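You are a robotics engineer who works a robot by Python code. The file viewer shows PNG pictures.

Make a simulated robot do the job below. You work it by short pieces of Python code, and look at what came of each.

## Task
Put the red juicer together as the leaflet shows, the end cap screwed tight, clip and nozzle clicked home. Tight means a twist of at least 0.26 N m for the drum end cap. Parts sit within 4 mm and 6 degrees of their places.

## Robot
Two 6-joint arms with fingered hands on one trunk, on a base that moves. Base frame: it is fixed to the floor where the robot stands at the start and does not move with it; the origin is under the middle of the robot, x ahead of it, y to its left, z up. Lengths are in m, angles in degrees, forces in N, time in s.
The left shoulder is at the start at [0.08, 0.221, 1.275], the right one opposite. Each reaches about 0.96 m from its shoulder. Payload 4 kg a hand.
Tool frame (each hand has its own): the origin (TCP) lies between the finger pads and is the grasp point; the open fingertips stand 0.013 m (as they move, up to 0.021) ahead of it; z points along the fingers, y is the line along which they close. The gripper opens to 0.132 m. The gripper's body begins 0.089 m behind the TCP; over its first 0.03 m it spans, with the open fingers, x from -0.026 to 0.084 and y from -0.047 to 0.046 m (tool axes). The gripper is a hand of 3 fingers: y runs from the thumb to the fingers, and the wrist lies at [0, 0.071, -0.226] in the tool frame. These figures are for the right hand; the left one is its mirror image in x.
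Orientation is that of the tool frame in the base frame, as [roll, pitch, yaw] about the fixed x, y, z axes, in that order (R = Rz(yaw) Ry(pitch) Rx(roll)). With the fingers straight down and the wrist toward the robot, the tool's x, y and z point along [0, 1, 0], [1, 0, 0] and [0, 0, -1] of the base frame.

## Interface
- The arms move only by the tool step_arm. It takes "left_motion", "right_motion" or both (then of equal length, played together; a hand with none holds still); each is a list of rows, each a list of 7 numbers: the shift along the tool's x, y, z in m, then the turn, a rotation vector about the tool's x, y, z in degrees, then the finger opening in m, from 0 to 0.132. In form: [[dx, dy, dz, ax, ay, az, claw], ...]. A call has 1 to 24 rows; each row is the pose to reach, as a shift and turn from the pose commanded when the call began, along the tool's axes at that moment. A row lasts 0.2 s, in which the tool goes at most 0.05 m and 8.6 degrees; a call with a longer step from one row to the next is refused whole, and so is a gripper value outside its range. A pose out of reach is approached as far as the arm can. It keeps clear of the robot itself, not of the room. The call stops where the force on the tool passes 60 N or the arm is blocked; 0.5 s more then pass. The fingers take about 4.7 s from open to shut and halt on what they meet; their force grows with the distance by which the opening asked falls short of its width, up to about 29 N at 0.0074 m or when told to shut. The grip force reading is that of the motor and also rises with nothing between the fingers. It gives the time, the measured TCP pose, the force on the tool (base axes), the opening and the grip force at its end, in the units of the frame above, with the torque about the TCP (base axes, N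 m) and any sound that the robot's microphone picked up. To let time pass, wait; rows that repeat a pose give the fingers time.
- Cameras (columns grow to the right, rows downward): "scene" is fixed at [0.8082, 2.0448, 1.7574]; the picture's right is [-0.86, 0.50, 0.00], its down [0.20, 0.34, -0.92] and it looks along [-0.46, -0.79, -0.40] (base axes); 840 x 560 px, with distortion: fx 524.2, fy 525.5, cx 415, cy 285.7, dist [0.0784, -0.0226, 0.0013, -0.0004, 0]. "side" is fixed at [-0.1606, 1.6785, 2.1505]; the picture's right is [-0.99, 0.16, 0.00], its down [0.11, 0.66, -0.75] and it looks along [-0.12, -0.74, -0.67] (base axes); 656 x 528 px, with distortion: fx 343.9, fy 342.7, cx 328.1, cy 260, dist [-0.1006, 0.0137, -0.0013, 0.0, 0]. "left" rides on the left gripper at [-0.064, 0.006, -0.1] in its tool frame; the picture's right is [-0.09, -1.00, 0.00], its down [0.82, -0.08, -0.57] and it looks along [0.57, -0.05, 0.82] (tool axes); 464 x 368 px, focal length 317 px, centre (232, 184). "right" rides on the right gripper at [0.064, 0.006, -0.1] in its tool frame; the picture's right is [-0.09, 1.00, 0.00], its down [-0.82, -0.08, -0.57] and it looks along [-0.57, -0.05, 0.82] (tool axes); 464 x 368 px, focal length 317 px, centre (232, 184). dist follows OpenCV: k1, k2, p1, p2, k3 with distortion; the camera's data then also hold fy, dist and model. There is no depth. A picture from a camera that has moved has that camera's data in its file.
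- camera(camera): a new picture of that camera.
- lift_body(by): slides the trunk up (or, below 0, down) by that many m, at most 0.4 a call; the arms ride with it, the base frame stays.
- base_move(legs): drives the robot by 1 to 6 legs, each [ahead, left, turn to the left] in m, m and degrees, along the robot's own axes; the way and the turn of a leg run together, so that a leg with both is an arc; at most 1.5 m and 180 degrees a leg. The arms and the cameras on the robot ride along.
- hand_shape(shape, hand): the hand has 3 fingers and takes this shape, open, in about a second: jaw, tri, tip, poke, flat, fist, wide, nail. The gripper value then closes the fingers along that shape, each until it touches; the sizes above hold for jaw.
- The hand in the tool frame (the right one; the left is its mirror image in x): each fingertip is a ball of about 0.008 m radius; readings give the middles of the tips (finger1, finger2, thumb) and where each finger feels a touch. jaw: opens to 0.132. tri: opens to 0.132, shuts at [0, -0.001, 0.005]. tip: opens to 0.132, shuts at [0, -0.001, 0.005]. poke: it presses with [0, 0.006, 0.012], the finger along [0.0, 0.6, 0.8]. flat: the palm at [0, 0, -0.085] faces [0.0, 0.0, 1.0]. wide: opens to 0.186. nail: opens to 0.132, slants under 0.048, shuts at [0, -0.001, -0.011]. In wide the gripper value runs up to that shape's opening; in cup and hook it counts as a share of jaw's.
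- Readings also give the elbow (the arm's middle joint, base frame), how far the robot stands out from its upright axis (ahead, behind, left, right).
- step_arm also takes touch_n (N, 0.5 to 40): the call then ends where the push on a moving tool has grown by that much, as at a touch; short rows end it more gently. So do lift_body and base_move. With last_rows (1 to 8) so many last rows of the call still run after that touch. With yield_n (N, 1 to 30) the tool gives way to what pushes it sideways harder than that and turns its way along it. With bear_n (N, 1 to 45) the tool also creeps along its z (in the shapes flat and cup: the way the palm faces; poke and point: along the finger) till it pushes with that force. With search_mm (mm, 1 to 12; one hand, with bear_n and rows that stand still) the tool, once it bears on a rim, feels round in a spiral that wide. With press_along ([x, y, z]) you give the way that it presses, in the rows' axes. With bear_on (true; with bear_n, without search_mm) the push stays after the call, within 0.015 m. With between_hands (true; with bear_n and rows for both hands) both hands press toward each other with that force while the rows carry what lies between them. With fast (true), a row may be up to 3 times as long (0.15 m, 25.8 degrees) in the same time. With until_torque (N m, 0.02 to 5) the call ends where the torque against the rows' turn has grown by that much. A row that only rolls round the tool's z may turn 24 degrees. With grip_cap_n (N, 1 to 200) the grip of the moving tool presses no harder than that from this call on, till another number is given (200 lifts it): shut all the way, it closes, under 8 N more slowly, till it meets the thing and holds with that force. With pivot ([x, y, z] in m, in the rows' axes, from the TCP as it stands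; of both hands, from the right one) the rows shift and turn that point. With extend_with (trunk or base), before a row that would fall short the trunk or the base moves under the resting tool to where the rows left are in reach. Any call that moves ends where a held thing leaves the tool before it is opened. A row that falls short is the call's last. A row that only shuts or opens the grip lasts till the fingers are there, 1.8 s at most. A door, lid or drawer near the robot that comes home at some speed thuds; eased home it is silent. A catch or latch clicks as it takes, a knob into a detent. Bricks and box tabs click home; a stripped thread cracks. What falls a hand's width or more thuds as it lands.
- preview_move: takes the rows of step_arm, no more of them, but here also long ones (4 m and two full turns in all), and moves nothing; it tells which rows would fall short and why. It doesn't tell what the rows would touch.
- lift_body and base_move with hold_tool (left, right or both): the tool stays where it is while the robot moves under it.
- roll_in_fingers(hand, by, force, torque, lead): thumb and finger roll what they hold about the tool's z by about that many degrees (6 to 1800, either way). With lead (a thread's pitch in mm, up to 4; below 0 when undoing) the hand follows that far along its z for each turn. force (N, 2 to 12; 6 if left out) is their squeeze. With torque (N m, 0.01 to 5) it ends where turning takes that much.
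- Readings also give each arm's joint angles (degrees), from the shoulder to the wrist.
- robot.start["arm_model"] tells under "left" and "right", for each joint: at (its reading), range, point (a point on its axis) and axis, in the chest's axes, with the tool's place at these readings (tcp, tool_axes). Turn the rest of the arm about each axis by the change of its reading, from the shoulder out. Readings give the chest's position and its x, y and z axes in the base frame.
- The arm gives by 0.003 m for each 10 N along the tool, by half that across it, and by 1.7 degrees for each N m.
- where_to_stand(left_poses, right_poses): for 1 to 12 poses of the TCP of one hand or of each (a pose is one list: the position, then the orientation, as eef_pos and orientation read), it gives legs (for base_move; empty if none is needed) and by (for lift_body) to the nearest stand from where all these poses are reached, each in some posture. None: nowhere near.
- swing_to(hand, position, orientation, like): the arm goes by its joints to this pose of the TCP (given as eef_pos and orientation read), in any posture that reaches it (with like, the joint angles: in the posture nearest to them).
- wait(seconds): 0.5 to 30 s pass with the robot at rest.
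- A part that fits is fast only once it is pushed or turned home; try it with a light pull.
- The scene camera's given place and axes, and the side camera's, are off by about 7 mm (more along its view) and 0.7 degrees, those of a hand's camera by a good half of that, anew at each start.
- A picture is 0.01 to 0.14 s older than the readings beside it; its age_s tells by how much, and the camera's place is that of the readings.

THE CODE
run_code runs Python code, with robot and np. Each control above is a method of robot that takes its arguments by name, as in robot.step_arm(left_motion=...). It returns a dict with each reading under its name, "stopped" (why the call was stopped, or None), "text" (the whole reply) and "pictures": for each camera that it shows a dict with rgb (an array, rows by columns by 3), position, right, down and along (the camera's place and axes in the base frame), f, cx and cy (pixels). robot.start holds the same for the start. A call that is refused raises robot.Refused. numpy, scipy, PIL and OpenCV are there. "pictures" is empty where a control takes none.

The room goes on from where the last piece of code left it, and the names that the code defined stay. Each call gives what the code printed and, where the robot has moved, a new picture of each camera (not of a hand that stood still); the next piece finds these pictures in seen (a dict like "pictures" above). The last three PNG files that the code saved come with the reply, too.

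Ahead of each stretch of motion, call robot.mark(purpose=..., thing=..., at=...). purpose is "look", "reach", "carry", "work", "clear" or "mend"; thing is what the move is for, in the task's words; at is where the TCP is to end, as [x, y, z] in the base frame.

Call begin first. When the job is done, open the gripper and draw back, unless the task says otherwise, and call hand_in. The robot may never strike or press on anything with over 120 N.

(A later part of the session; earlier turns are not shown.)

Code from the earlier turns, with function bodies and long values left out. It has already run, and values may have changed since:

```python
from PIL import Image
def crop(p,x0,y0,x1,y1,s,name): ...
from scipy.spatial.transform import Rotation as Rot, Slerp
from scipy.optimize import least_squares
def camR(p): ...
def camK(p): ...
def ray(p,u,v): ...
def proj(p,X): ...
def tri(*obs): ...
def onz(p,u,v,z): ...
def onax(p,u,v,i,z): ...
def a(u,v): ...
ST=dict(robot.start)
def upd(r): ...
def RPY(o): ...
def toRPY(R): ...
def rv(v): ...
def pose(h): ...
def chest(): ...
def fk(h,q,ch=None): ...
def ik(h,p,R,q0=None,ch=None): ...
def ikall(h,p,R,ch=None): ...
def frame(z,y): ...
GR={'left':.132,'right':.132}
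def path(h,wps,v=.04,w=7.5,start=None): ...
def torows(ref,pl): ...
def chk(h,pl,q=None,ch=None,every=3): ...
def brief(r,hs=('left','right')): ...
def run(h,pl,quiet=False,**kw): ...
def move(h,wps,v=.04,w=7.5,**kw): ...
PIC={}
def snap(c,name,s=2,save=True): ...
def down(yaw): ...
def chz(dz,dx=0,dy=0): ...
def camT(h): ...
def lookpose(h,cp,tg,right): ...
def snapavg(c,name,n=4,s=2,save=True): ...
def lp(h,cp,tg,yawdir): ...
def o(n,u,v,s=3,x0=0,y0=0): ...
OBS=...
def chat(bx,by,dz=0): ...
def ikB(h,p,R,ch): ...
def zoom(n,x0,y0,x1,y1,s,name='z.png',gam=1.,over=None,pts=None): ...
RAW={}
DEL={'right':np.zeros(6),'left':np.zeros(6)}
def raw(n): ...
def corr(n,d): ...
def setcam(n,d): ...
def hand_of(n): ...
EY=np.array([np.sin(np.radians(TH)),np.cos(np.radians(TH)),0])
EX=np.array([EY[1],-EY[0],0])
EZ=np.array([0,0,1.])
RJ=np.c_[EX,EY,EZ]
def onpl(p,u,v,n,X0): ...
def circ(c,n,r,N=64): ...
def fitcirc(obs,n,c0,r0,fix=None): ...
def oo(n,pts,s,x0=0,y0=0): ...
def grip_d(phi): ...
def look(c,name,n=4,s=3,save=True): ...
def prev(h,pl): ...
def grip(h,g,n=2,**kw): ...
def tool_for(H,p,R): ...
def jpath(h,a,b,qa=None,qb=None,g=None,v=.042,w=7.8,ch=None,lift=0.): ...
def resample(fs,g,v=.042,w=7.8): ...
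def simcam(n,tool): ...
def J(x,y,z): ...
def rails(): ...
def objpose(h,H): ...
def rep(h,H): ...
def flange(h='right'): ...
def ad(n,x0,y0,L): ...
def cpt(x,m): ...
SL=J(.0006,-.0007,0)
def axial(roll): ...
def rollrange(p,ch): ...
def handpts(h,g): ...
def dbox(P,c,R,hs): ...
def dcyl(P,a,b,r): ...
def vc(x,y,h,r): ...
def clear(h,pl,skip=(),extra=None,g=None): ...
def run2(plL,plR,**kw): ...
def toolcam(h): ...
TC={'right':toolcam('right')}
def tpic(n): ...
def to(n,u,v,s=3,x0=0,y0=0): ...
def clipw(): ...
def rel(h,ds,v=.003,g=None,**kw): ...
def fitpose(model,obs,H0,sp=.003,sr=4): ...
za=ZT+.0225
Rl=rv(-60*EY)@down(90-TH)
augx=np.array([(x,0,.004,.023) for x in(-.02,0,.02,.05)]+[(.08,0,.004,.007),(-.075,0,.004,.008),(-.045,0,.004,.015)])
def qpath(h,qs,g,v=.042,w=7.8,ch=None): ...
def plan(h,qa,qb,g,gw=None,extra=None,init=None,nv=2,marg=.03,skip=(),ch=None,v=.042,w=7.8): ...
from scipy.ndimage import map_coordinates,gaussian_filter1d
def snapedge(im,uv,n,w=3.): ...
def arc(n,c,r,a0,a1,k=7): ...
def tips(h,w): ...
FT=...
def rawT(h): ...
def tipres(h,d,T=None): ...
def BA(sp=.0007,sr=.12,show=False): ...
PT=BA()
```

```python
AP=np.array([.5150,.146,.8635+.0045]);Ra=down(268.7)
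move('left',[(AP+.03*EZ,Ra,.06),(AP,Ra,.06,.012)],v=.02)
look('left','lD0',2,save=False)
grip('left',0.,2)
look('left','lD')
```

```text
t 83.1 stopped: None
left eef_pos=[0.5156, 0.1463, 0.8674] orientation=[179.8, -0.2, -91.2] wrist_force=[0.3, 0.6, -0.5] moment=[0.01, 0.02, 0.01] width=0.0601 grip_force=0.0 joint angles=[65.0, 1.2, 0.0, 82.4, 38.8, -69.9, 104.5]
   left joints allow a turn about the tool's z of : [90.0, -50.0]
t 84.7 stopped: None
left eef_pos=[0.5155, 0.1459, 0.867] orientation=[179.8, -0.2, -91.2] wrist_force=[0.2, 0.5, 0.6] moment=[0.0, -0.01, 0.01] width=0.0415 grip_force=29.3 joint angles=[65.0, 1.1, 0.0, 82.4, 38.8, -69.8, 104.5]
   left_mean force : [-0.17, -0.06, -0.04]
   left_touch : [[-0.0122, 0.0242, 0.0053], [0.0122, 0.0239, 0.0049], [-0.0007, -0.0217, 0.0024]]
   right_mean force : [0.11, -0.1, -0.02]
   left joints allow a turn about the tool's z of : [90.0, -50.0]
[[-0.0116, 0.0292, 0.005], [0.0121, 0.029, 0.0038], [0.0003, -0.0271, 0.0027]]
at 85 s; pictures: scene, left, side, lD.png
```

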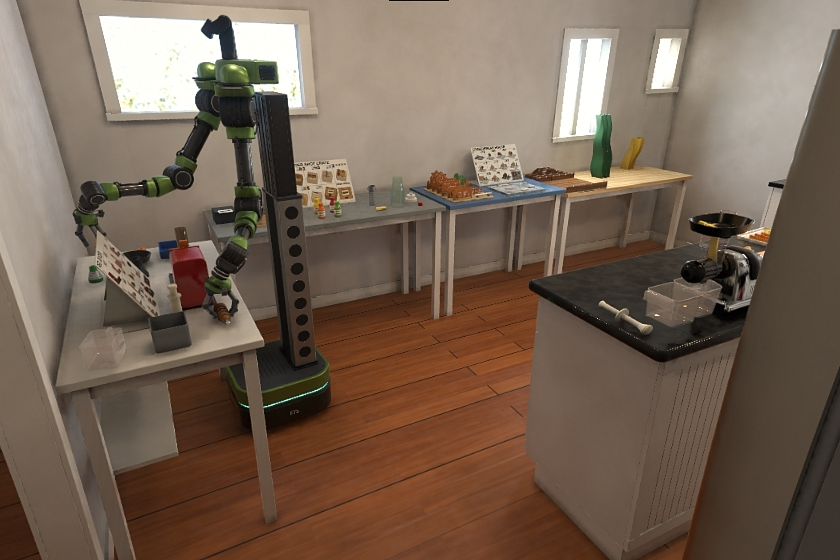

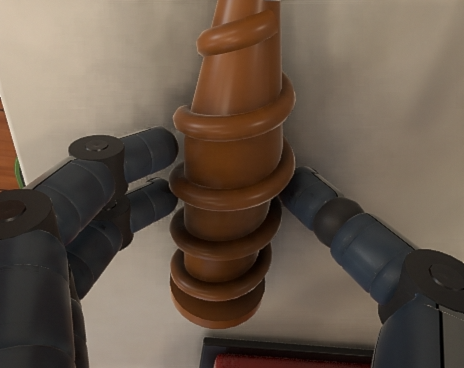

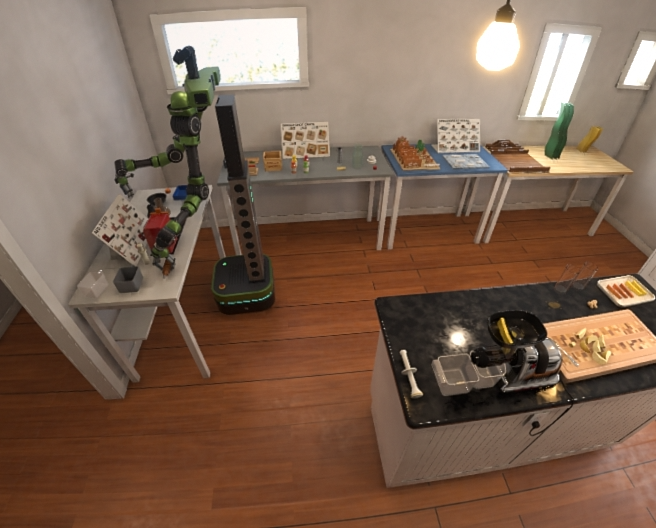

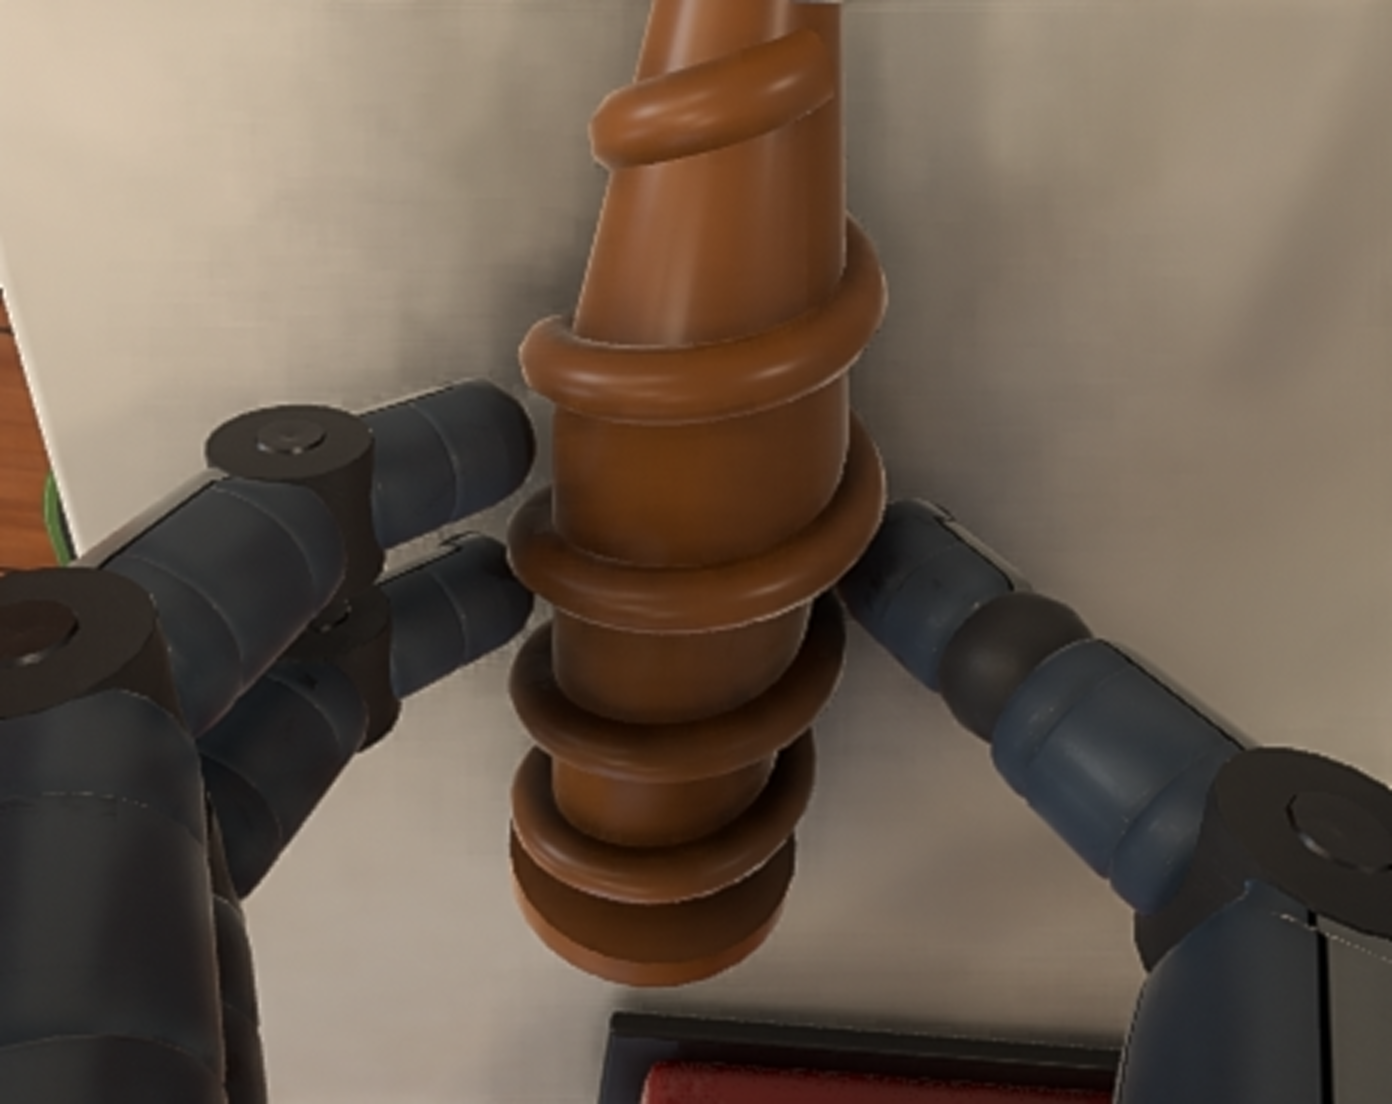

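```python
tp,tR=pose('left');HA=(np.array([0,.0012,.004]),Rl.T@RJ)
qa=ik('left',tp+.04*EZ,tR)[0];b_=tool_for(HA,J(0,-.22,0),RJ);qb=ik('left',*b_,[-52,-29,0,121,-15,-78,50])[0]
plA=path('left',[(tp+.04*EZ,tR)],v=.02)+plan('left',qa,qb,0,.044,augx,init=[[27,-8,0,125,7,-86,84],[-18,-15,0,129,-8,-84,65]],marg=.04,v=.038,w=7)
prev('left',plA)
```

```text
left 27 rows; clearance {'table': (0.051, 0), 'body': (0.039, 11), 'drum': (0.019, 24), 'chute': (0.048, 23), 'pusher': (0.038, 4), 'clip': (0.039, 20)}
[[ 65.   0.   0.  90.  37. -75. 109.]
 [ 29.  -8.   0. 125.   8. -85.  84.]
 [-17. -14.   0. 130. -10. -84.  64.]
 [-57. -27.   0. 120. -16. -81.  55.]]
[[0.52, 0.15, 0.92], [0.56, 0.14, 0.97], [0.59, 0.12, 1.04], [0.63, 0.07, 1.1], [0.68, 0.0, 1.14], [0.71, -0.1, 1.15], [0.71, -0.2, 1.14], [0.68, -0.3, 1.1], [0.61, -0.36, 1.04]]
left hand would fall short: row 15 (row 15: joint 6 at its end (1 is at the shoulder); short by 0.024 m and 231.0 degrees; another posture of the arm reaches the last pose; with extend_with the robot looks for a place from which the rows are in reach)
left fingertips at the last pose, as now bent (base frame): [[0.569, -0.395, 1.016], [0.571, -0.371, 1.016], [0.54, -0.381, 0.969]]
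at 85 s; pictures: scene, side
```

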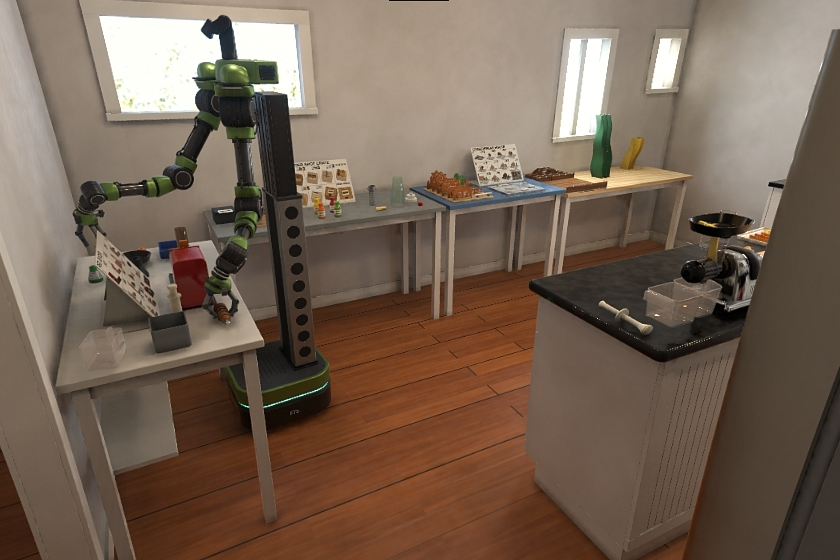

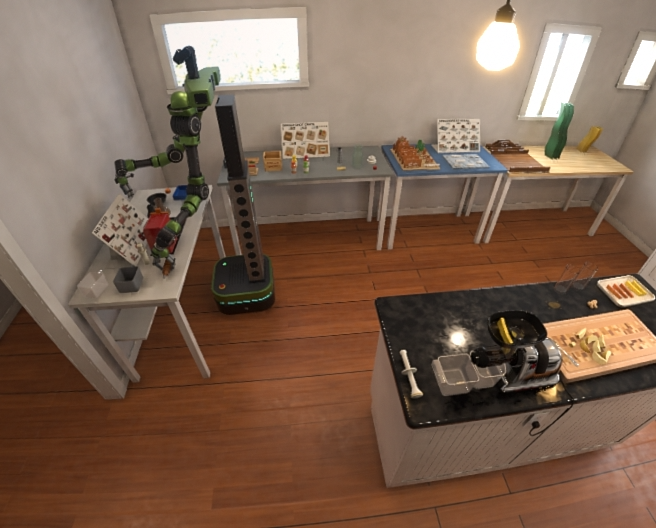

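```python
def torows(ref,pl):
    p0,R0=ref;out=[];last=np.zeros(3)
    for p,R,g in pl:
        a_=np.degrees(Rot.from_matrix(R0.T@R).as_rotvec());m=np.linalg.norm(a_)
        if m>1e-6:
            b_=a_*(m-360)/m
            if np.linalg.norm(b_-last)<np.linalg.norm(a_-last): a_=b_
        last=a_;out.append([*map(float,R0.T@(p-p0)),*map(float,a_),float(g)])
    return out
robot.mark(purpose='carry',thing='auger',at=J(0,-.125,0).tolist())
r=run('left',plA[:17]);look('left','lE',2,save=False)
if not r['stopped']:
    run('left',plA[17:]);look('left','lF',save=False);rep('left',HA)
    def augw():
        p,R=objpose('left',HA);return [circ(p+R@[0,y,0],R[:,1],.023) for y in(.058,.066)]
    zoom('lF',0,0,464,368,3,'z1.png',.7,over=rails()+[circ(J(0,-.1,0),EY,.033),circ(J(0,-.1,0),EY,.027)]+augw())
zoom('lE',0,0,464,368,2,'z2.png',.7);
```

```text
t 88.9 stopped: None
left eef_pos=[0.696, -0.0645, 1.1503] orientation=[125.0, 32.5, 164.6] wrist_force=[0.5, 0.0, -2.6] moment=[-0.02, 0.0, -0.02] width=0.0418 grip_force=28.7 joint angles=[4.5, -11.5, 0.0, 131.8, -3.9, -84.9, 73.6]
   left_touch : [[-0.0116, 0.0249, 0.0053], [0.0124, 0.0242, 0.0048], [0.0003, -0.0228, 0.0028]]
   left joints allow a turn about the tool's z of : [50.0, -70.0]
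t 92.3 stopped: None
left eef_pos=[0.5525, -0.3803, 0.9975] orientation=[120.1, 0.0, 86.4] wrist_force=[-0.7, -0.6, -2.4] moment=[-0.02, -0.01, -0.01] width=0.0418 grip_force=28.8 joint angles=[-57.3, -27.6, 0.0, 120.2, -16.3, -80.8, 54.6]
   left_touch : [[-0.0121, 0.0228, 0.0055], [0.0122, 0.0231, 0.0055], [-0.0002, -0.0218, 0.0032]]
   left joints allow a turn about the tool's z of : [250.0, -80.0]
obj in J [ 0.0001 -0.2193  0.0007] rot [ 0.0002  0.1    -0.2606] F [-0.6639 -0.6398 -2.4   ] M [-0.0194 -0.0111 -0.01  ]
at 92 s; pictures: scene, left, side, z1.png, z2.png
```

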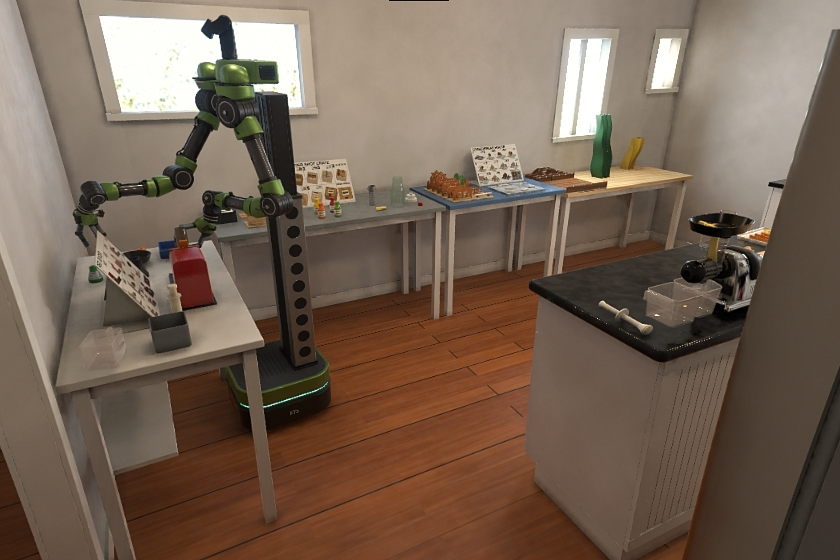

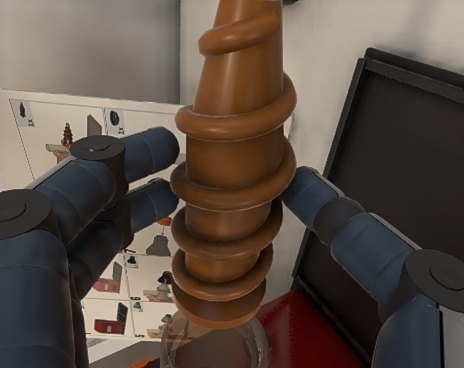

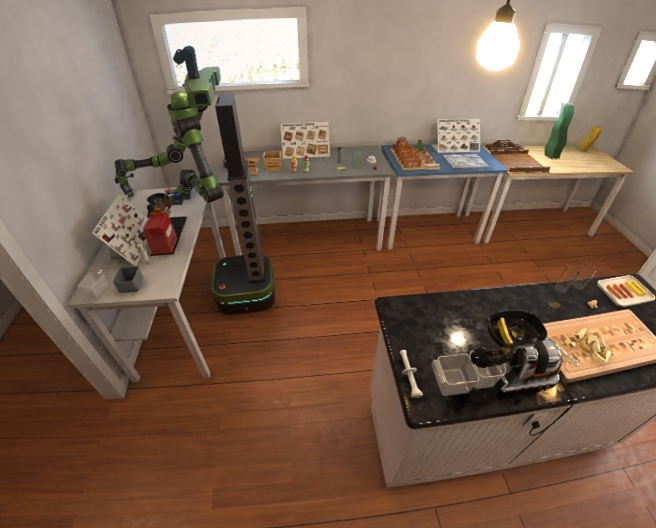

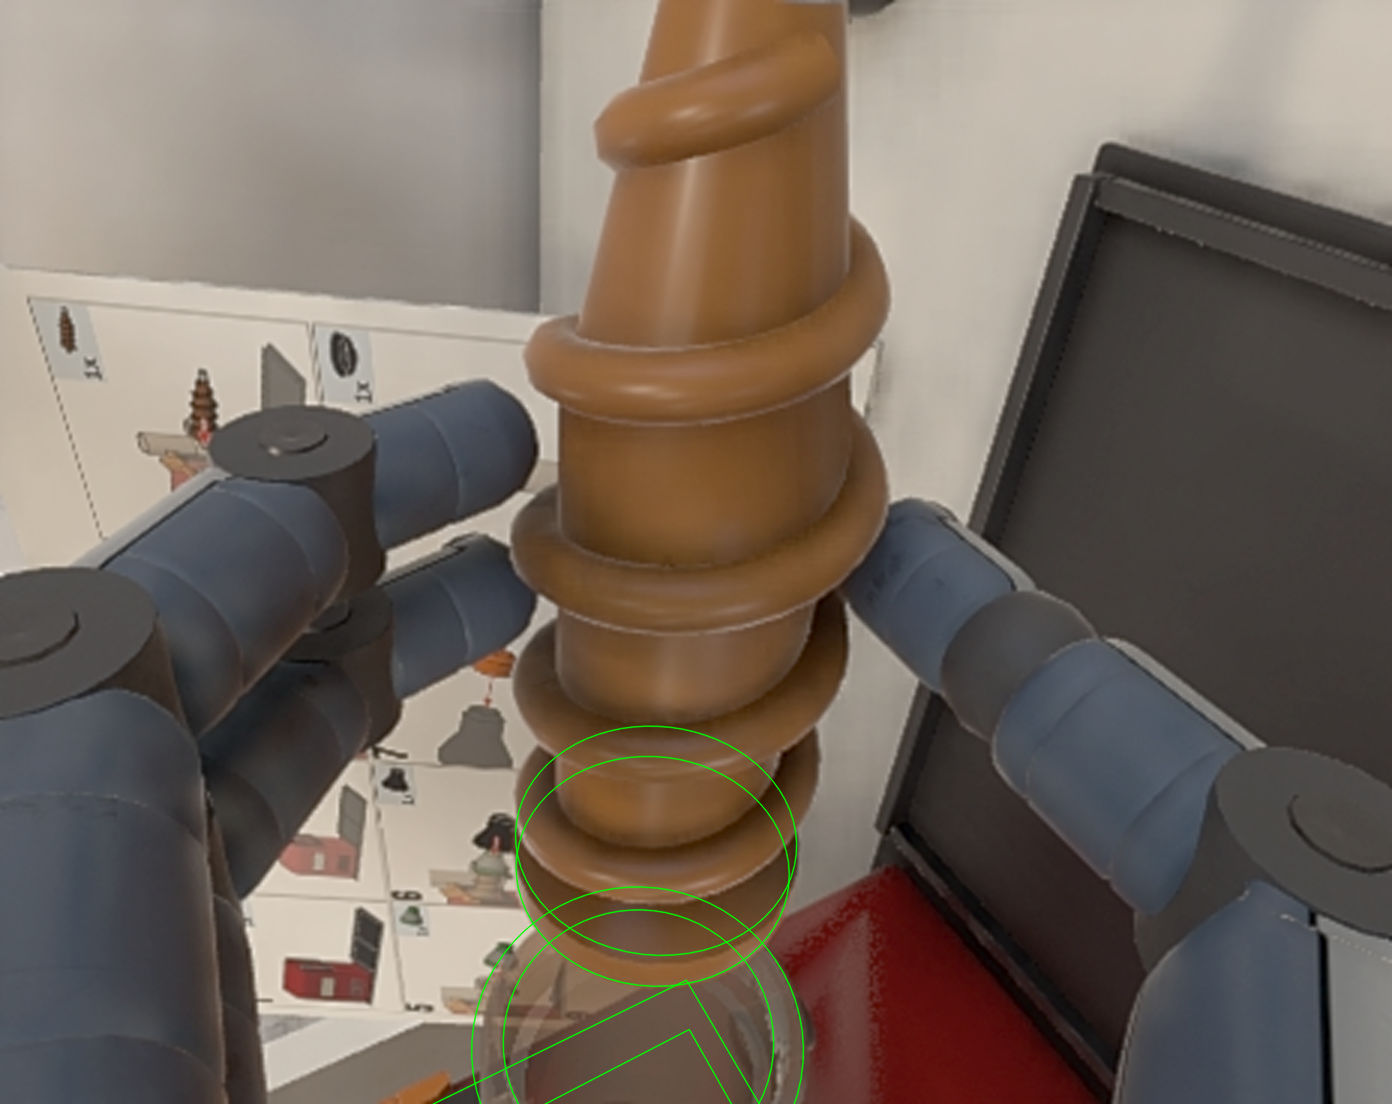

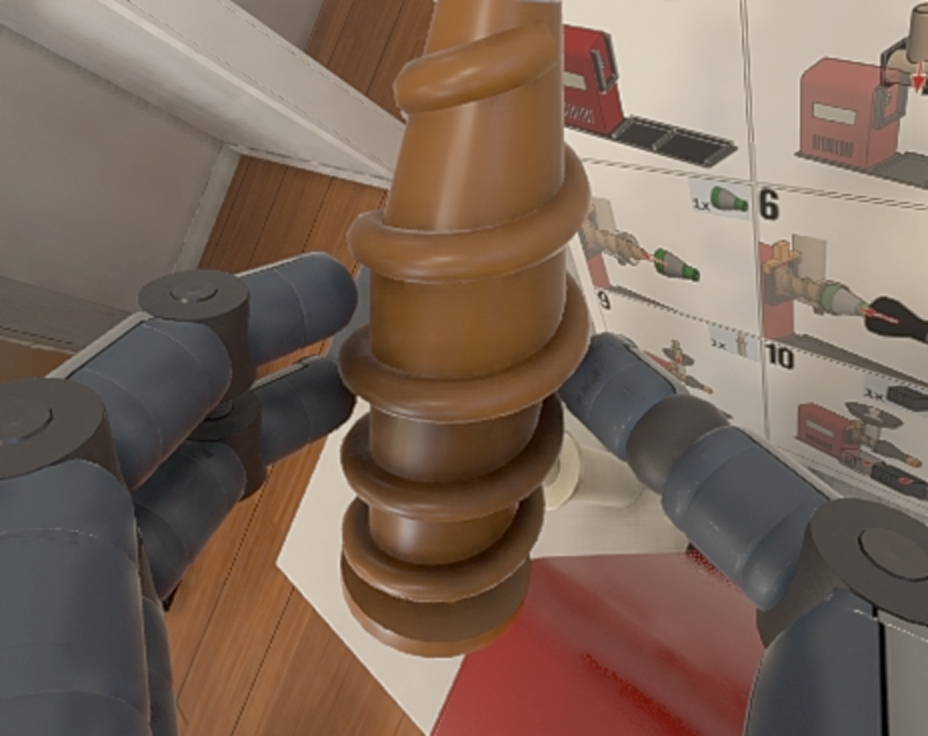

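```python
off=np.array([-.0004,0,-.0008])
r=move('left',[tool_for(HA,J(*(off+[0,-.176,0])),RJ)],v=.012)
look('left','lG',save=False);rep('left',HA)
Image.fromarray(np.hstack([zoom('lG',145,240,295,368,5,None,.7),zoom('lG',145,240,295,368,5,None,.7,over=[circ(J(0,-.1,0),EY,.033),circ(J(0,-.1,0),EY,.027)]+augw())])).save('z1.png')
```

```text
t 93.6 stopped: None
left eef_pos=[0.5556, -0.3352, 0.9954] orientation=[119.9, 0.3, 86.8] wrist_force=[0.1, -0.1, -1.5] moment=[0.03, 0.0, 0.03] width=0.0418 grip_force=29.6 joint angles=[-48.8, -33.0, 0.0, 122.5, -14.7, -75.3, 47.6]
   left_touch : [[-0.012, 0.0229, 0.0057], [0.0116, 0.0226, 0.0044], [-0.0002, -0.0221, 0.0033]]
   left joints allow a turn about the tool's z of : [240.0, -90.0]
obj in J [ 0.0005 -0.174  -0.0014] rot [-0.2999 -0.1004  0.1397] F [ 0.1057 -0.094  -1.5   ] M [0.0299 0.0017 0.03  ]
at 94 s; pictures: scene, left, side, z1.png
```

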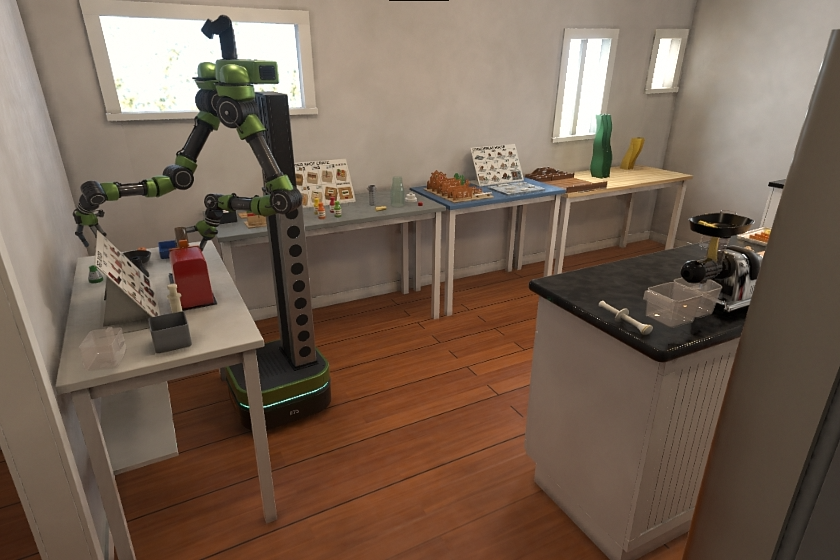

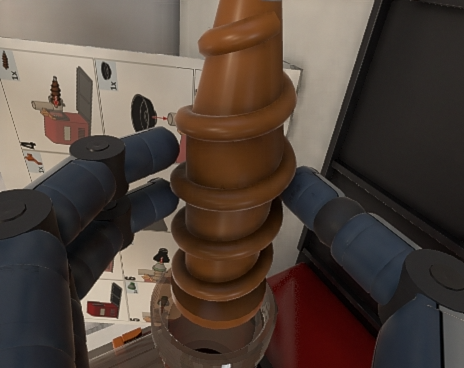

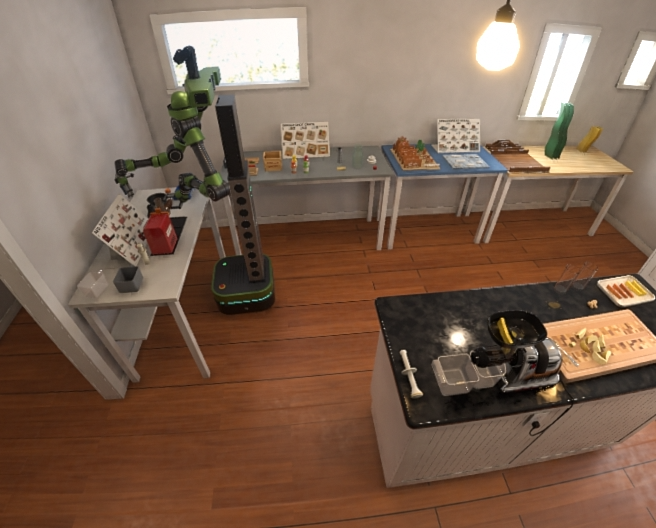

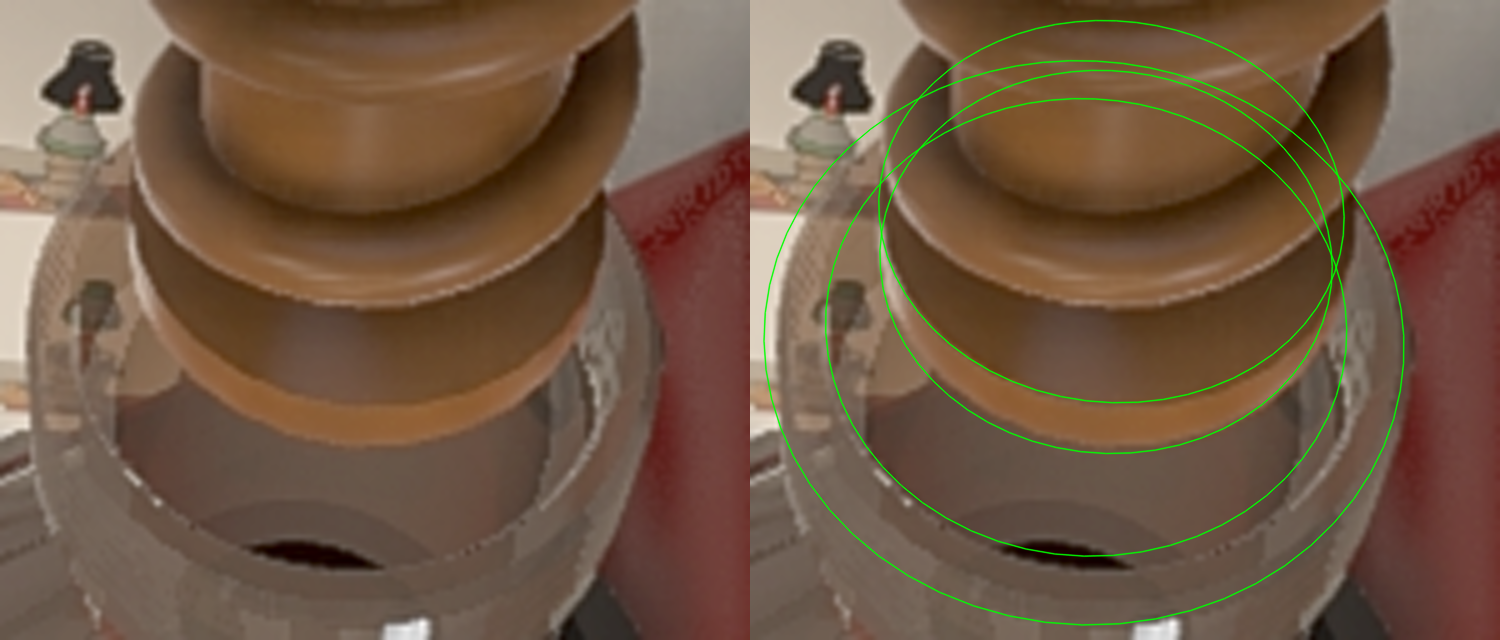

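```python
off=np.array([-.0003,0,-.0007])
r=move('left',[tool_for(HA,J(*(off+[0,-.168,0])),RJ),tool_for(HA,J(*(off+[0,-.126,0])),RJ)],v=.004,touch_n=4)
look('left','lH',save=False);rep('left',HA)
zoom('lH',100,150,364,368,5,'z1.png',.7);
```

```text
t 96.6 stopped: None
left eef_pos=[0.5578, -0.2882, 0.9965] orientation=[120.0, -0.3, 86.6] wrist_force=[0.5, -0.2, -1.5] moment=[-0.01, 0.0, -0.06] width=0.041 grip_force=29.3 joint angles=[-35.7, -37.7, 0.0, 125.0, -11.5, -70.8, 34.7]
   left_touch : [[-0.0121, 0.022, 0.0048], [0.0118, 0.0218, 0.005], [0.0001, -0.023, 0.0039]]
   left joints allow a turn about the tool's z of : [210.0, -120.0]
obj in J [-0.     -0.127  -0.0003] rot [ 0.3    -0.0002 -0.0606] F [ 0.5108 -0.1705 -1.5   ] M [-0.01   -0.0006 -0.06  ]
at 97 s; pictures: scene, left, side, z1.png
```

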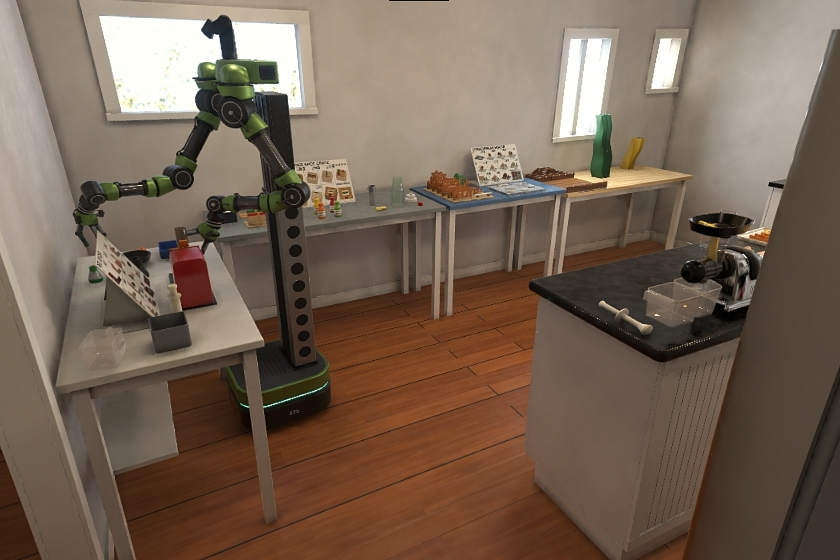

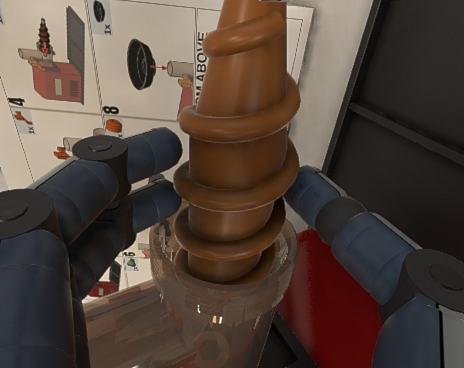

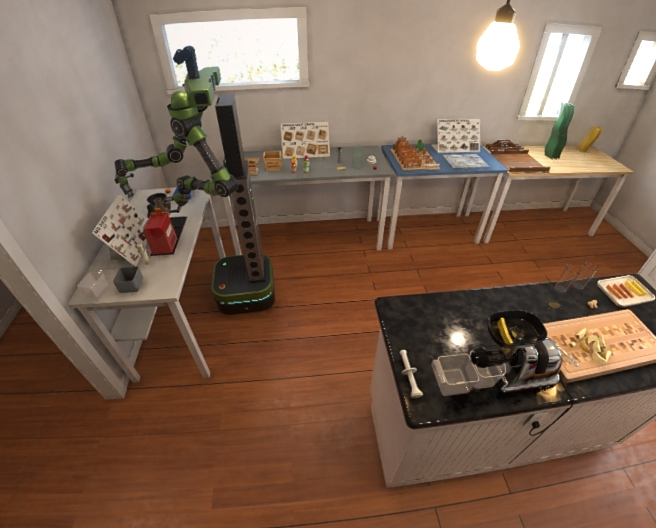

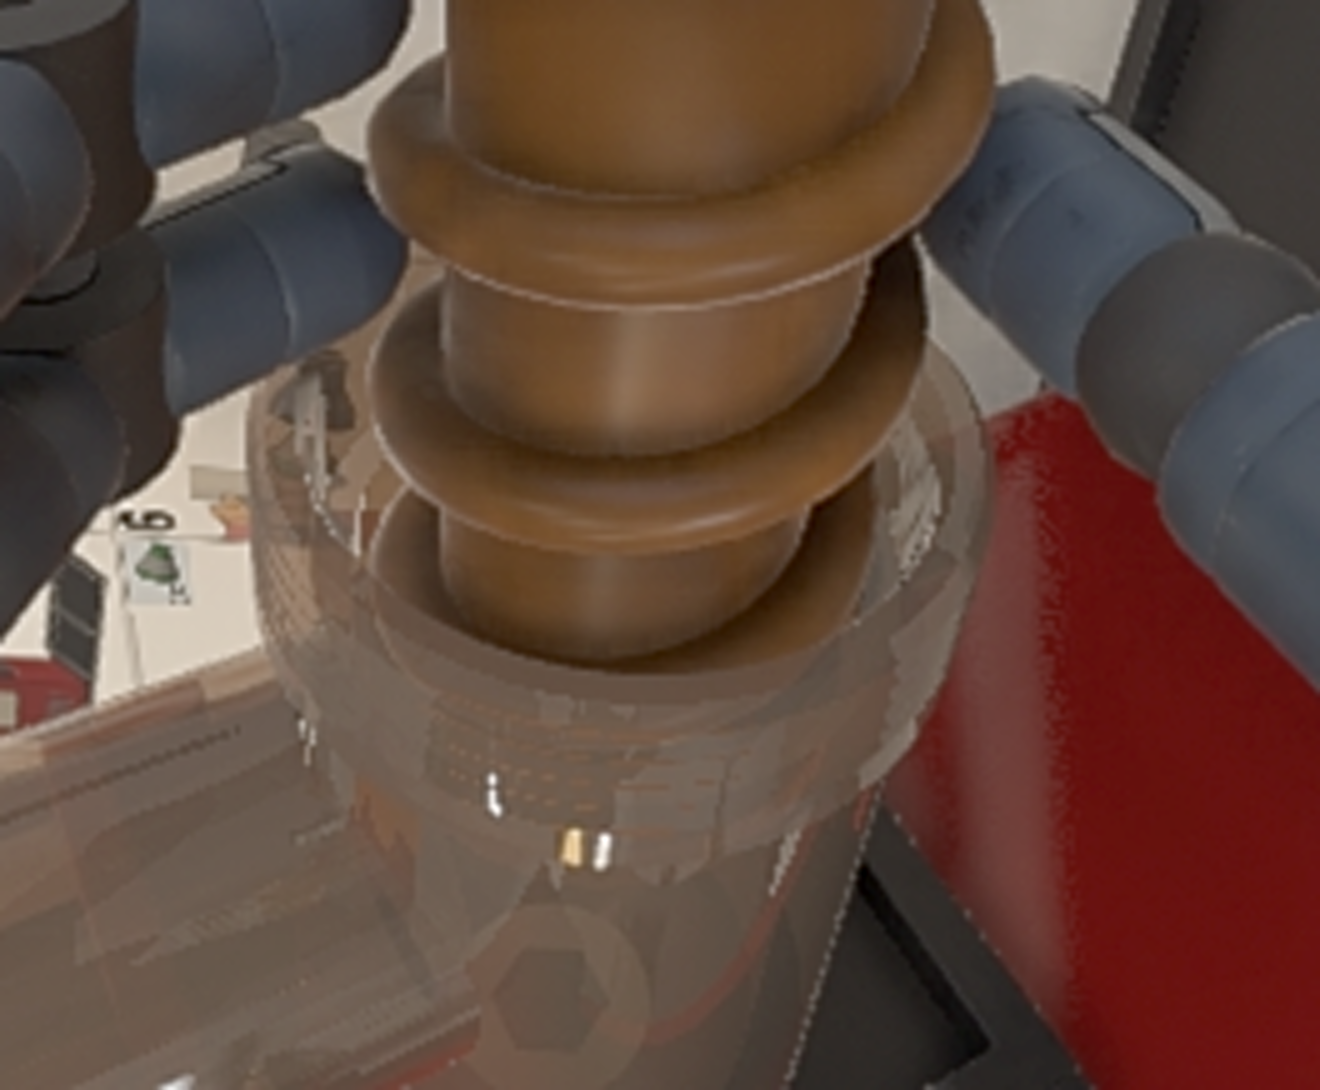

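```python
r=upd(robot.step_arm(left_motion=[[0,0,0,0,0,0,g] for g in(.045,.049,.053,.057,.061,.065)]));GR['left']=.065;brief(r,('left',))
look('left','lI')
```

```text
t 99.0 stopped: None
left eef_pos=[0.5575, -0.288, 0.996] orientation=[120.1, -0.4, 86.8] wrist_force=[-0.7, 0.0, -0.1] moment=[-0.01, -0.02, 0.01] width=0.0647 grip_force=0.1 joint angles=[-35.8, -37.7, 0.0, 124.9, -11.6, -70.7, 34.8]
   left_mean force : [0.23, 0.08, -0.33]
   right_mean force : [-0.1, 0.04, 0.06]
   left joints allow a turn about the tool's z of : [210.0, -120.0]
at 99 s; pictures: scene, left, side, lI.png
```

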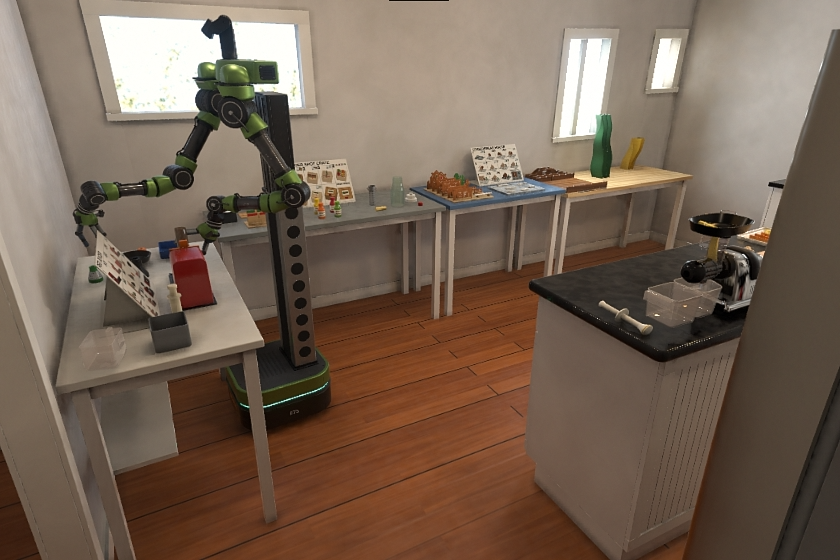

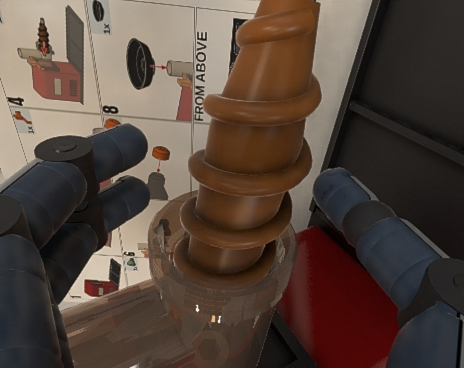

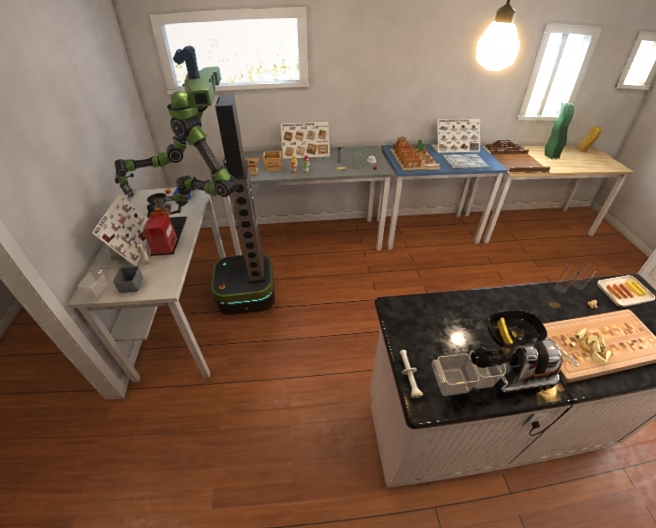

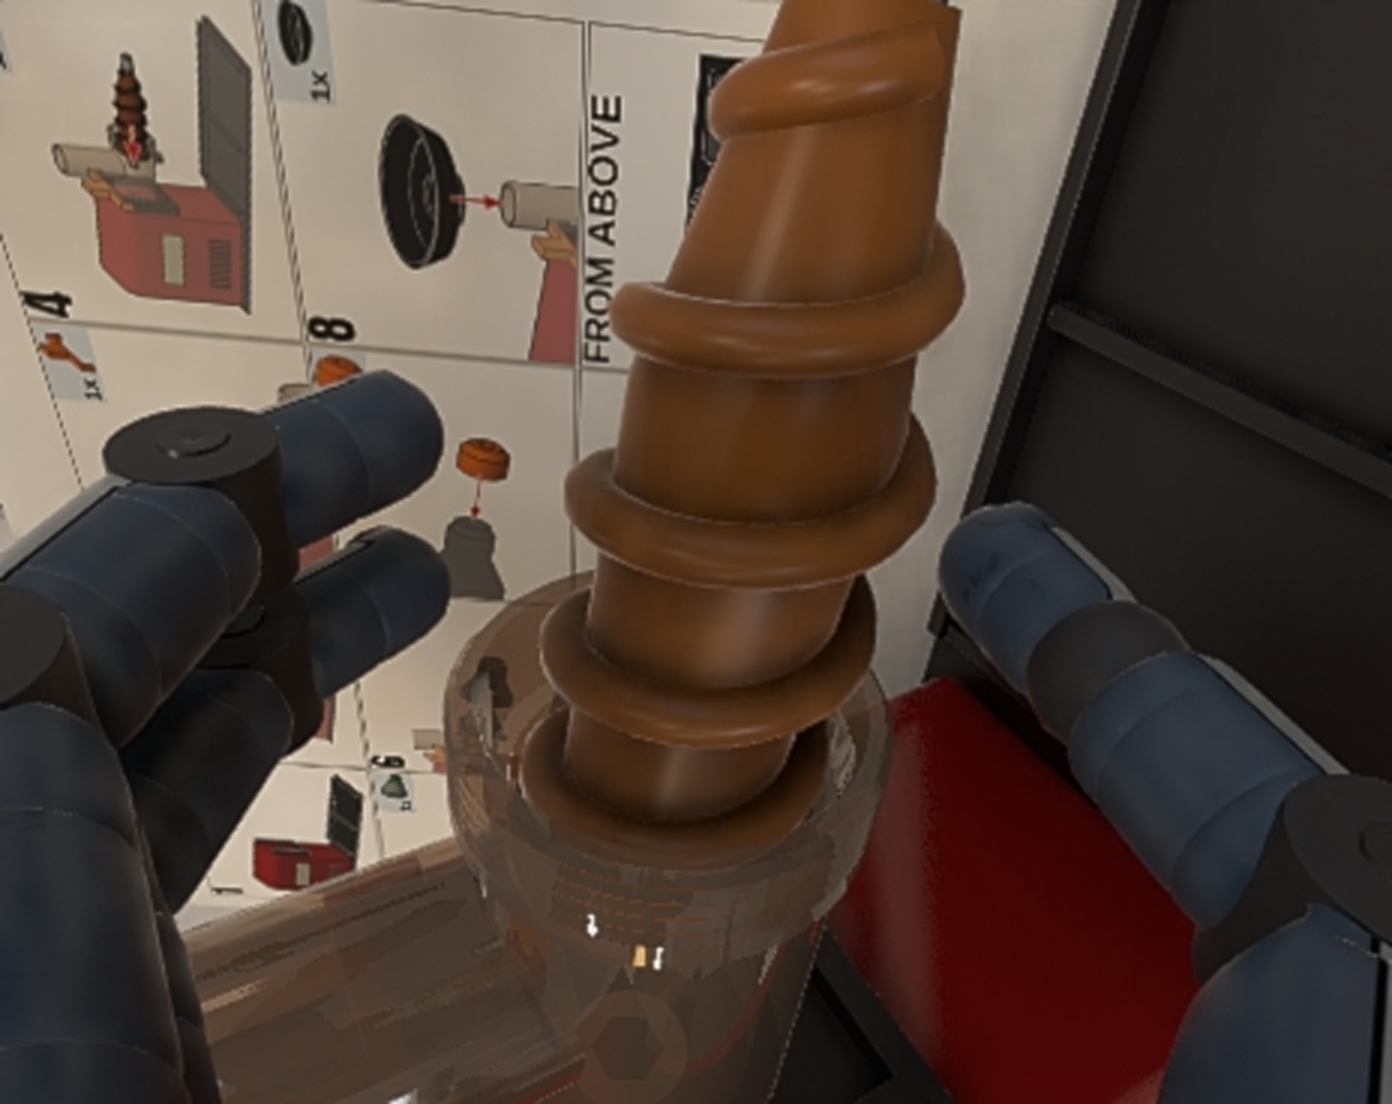

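```python
fA=[(594,130),(524,355),(511,540),(513,688),(515,810),(890,295),(888,487),(850,640),(820,765)]
MA=np.array([HA[1].T@(onz(*to('lF',u,v),.004)-[0,.0007,.004]) for u,v in fA]);print(MA)
HA2=fitpose(MA,[to('lI',u,v) for u,v in[(709,108),(613,305),(565,492),(540,650),(521,770),(965,282),(937,477),(876,632),(830,755)]],HA,.02,20)
rep('left',HA2);pa,Ra2=objpose('left',HA2)
for y in(.066,.03,0,-.06,-.08):print(y,RJ.T@(pa+Ra2@[0,y,0]-SL))
```

```text
[[ 0.0068 -0.0492  0.0118]
 [ 0.0104 -0.0244  0.018 ]
 [ 0.0113  0.0014  0.0196]
 [ 0.0113  0.0275  0.0196]
 [ 0.0113  0.0542  0.0196]
 [-0.0097 -0.0355 -0.0168]
 [-0.0122 -0.0112 -0.0211]
 [-0.0122  0.0138 -0.0211]
 [-0.0123  0.0391 -0.0212]]
fit [-0.0014 -0.0069  0.006   1.9675  3.1852  6.0678] rms 1.2164014519763464
obj in J [ 0.0014 -0.1281 -0.0097] rot [ 7.2447  2.0773 -0.135 ] F [-0.6988 -0.0408 -0.1   ] M [-0.0088 -0.0205  0.01  ]
0.066 [ 0.0017 -0.0626 -0.0014]
0.03 [ 0.0015 -0.0984 -0.0059]
0 [ 0.0014 -0.1281 -0.0097]
-0.06 [ 0.0011 -0.1876 -0.0173]
-0.08 [ 0.001  -0.2075 -0.0198]
at 99 s; pictures: none, as the robot has not moved
```

```python
Rg2=rv(7.3*EX)@RJ;pg2=J(.0005,-.1885,-.0165)
robot.mark(purpose='work',thing='auger',at=J(0,-.127,0).tolist())
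r=move('left',[(*tool_for(HA,J(.0003,-.15,-.011),Rg2),.062),(*tool_for(HA,pg2,Rg2),.045)],v=.012,w=4)
look('left','lJ0',2,save=False)
grip('left',0.,2,grip_cap_n=20)
look('left','lJ',2,save=False)
Image.fromarray(np.hstack([zoom(n,70,0,390,368,2,None,.7) for n in('lJ0','lJ')])).save('z1.png')
```

```text
t 101.0 stopped: None
left eef_pos=[0.5547, -0.3503, 0.9813] orientation=[119.9, -7.0, 86.5] wrist_force=[0.6, -0.2, 0.6] moment=[0.02, 0.0, -0.02] width=0.0445 grip_force=0.1 joint angles=[-56.0, -28.4, 0.0, 117.7, -20.3, -82.5, 52.8]
   left joints allow a turn about the tool's z of : [250.0, -90.0]
t 103.6 stopped: None
left eef_pos=[0.5542, -0.3504, 0.9799] orientation=[120.0, -7.0, 86.6] wrist_force=[0.2, -0.1, 0.8] moment=[-0.01, 0.02, -0.02] width=0.0197 grip_force=17.2 joint angles=[-56.1, -28.5, 0.0, 117.6, -20.2, -82.4, 52.9]
   left_mean force : [-0.12, -0.16, -0.14]
   left_touch : [[-0.0111, 0.0051, 0.0024], [0.0133, 0.0129, 0.0026], [0.0021, -0.013, 0.0031]]
   right_mean force : [-0.02, 0.16, 0.21]
   left joints allow a turn about the tool's z of : [250.0, -90.0]
[[-0.0118, 0.0101, 0.0054], [0.0117, 0.0192, 0.0042], [-0.0002, -0.0189, 0.0025]]
at 104 s; pictures: scene, left, side, z1.png
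```

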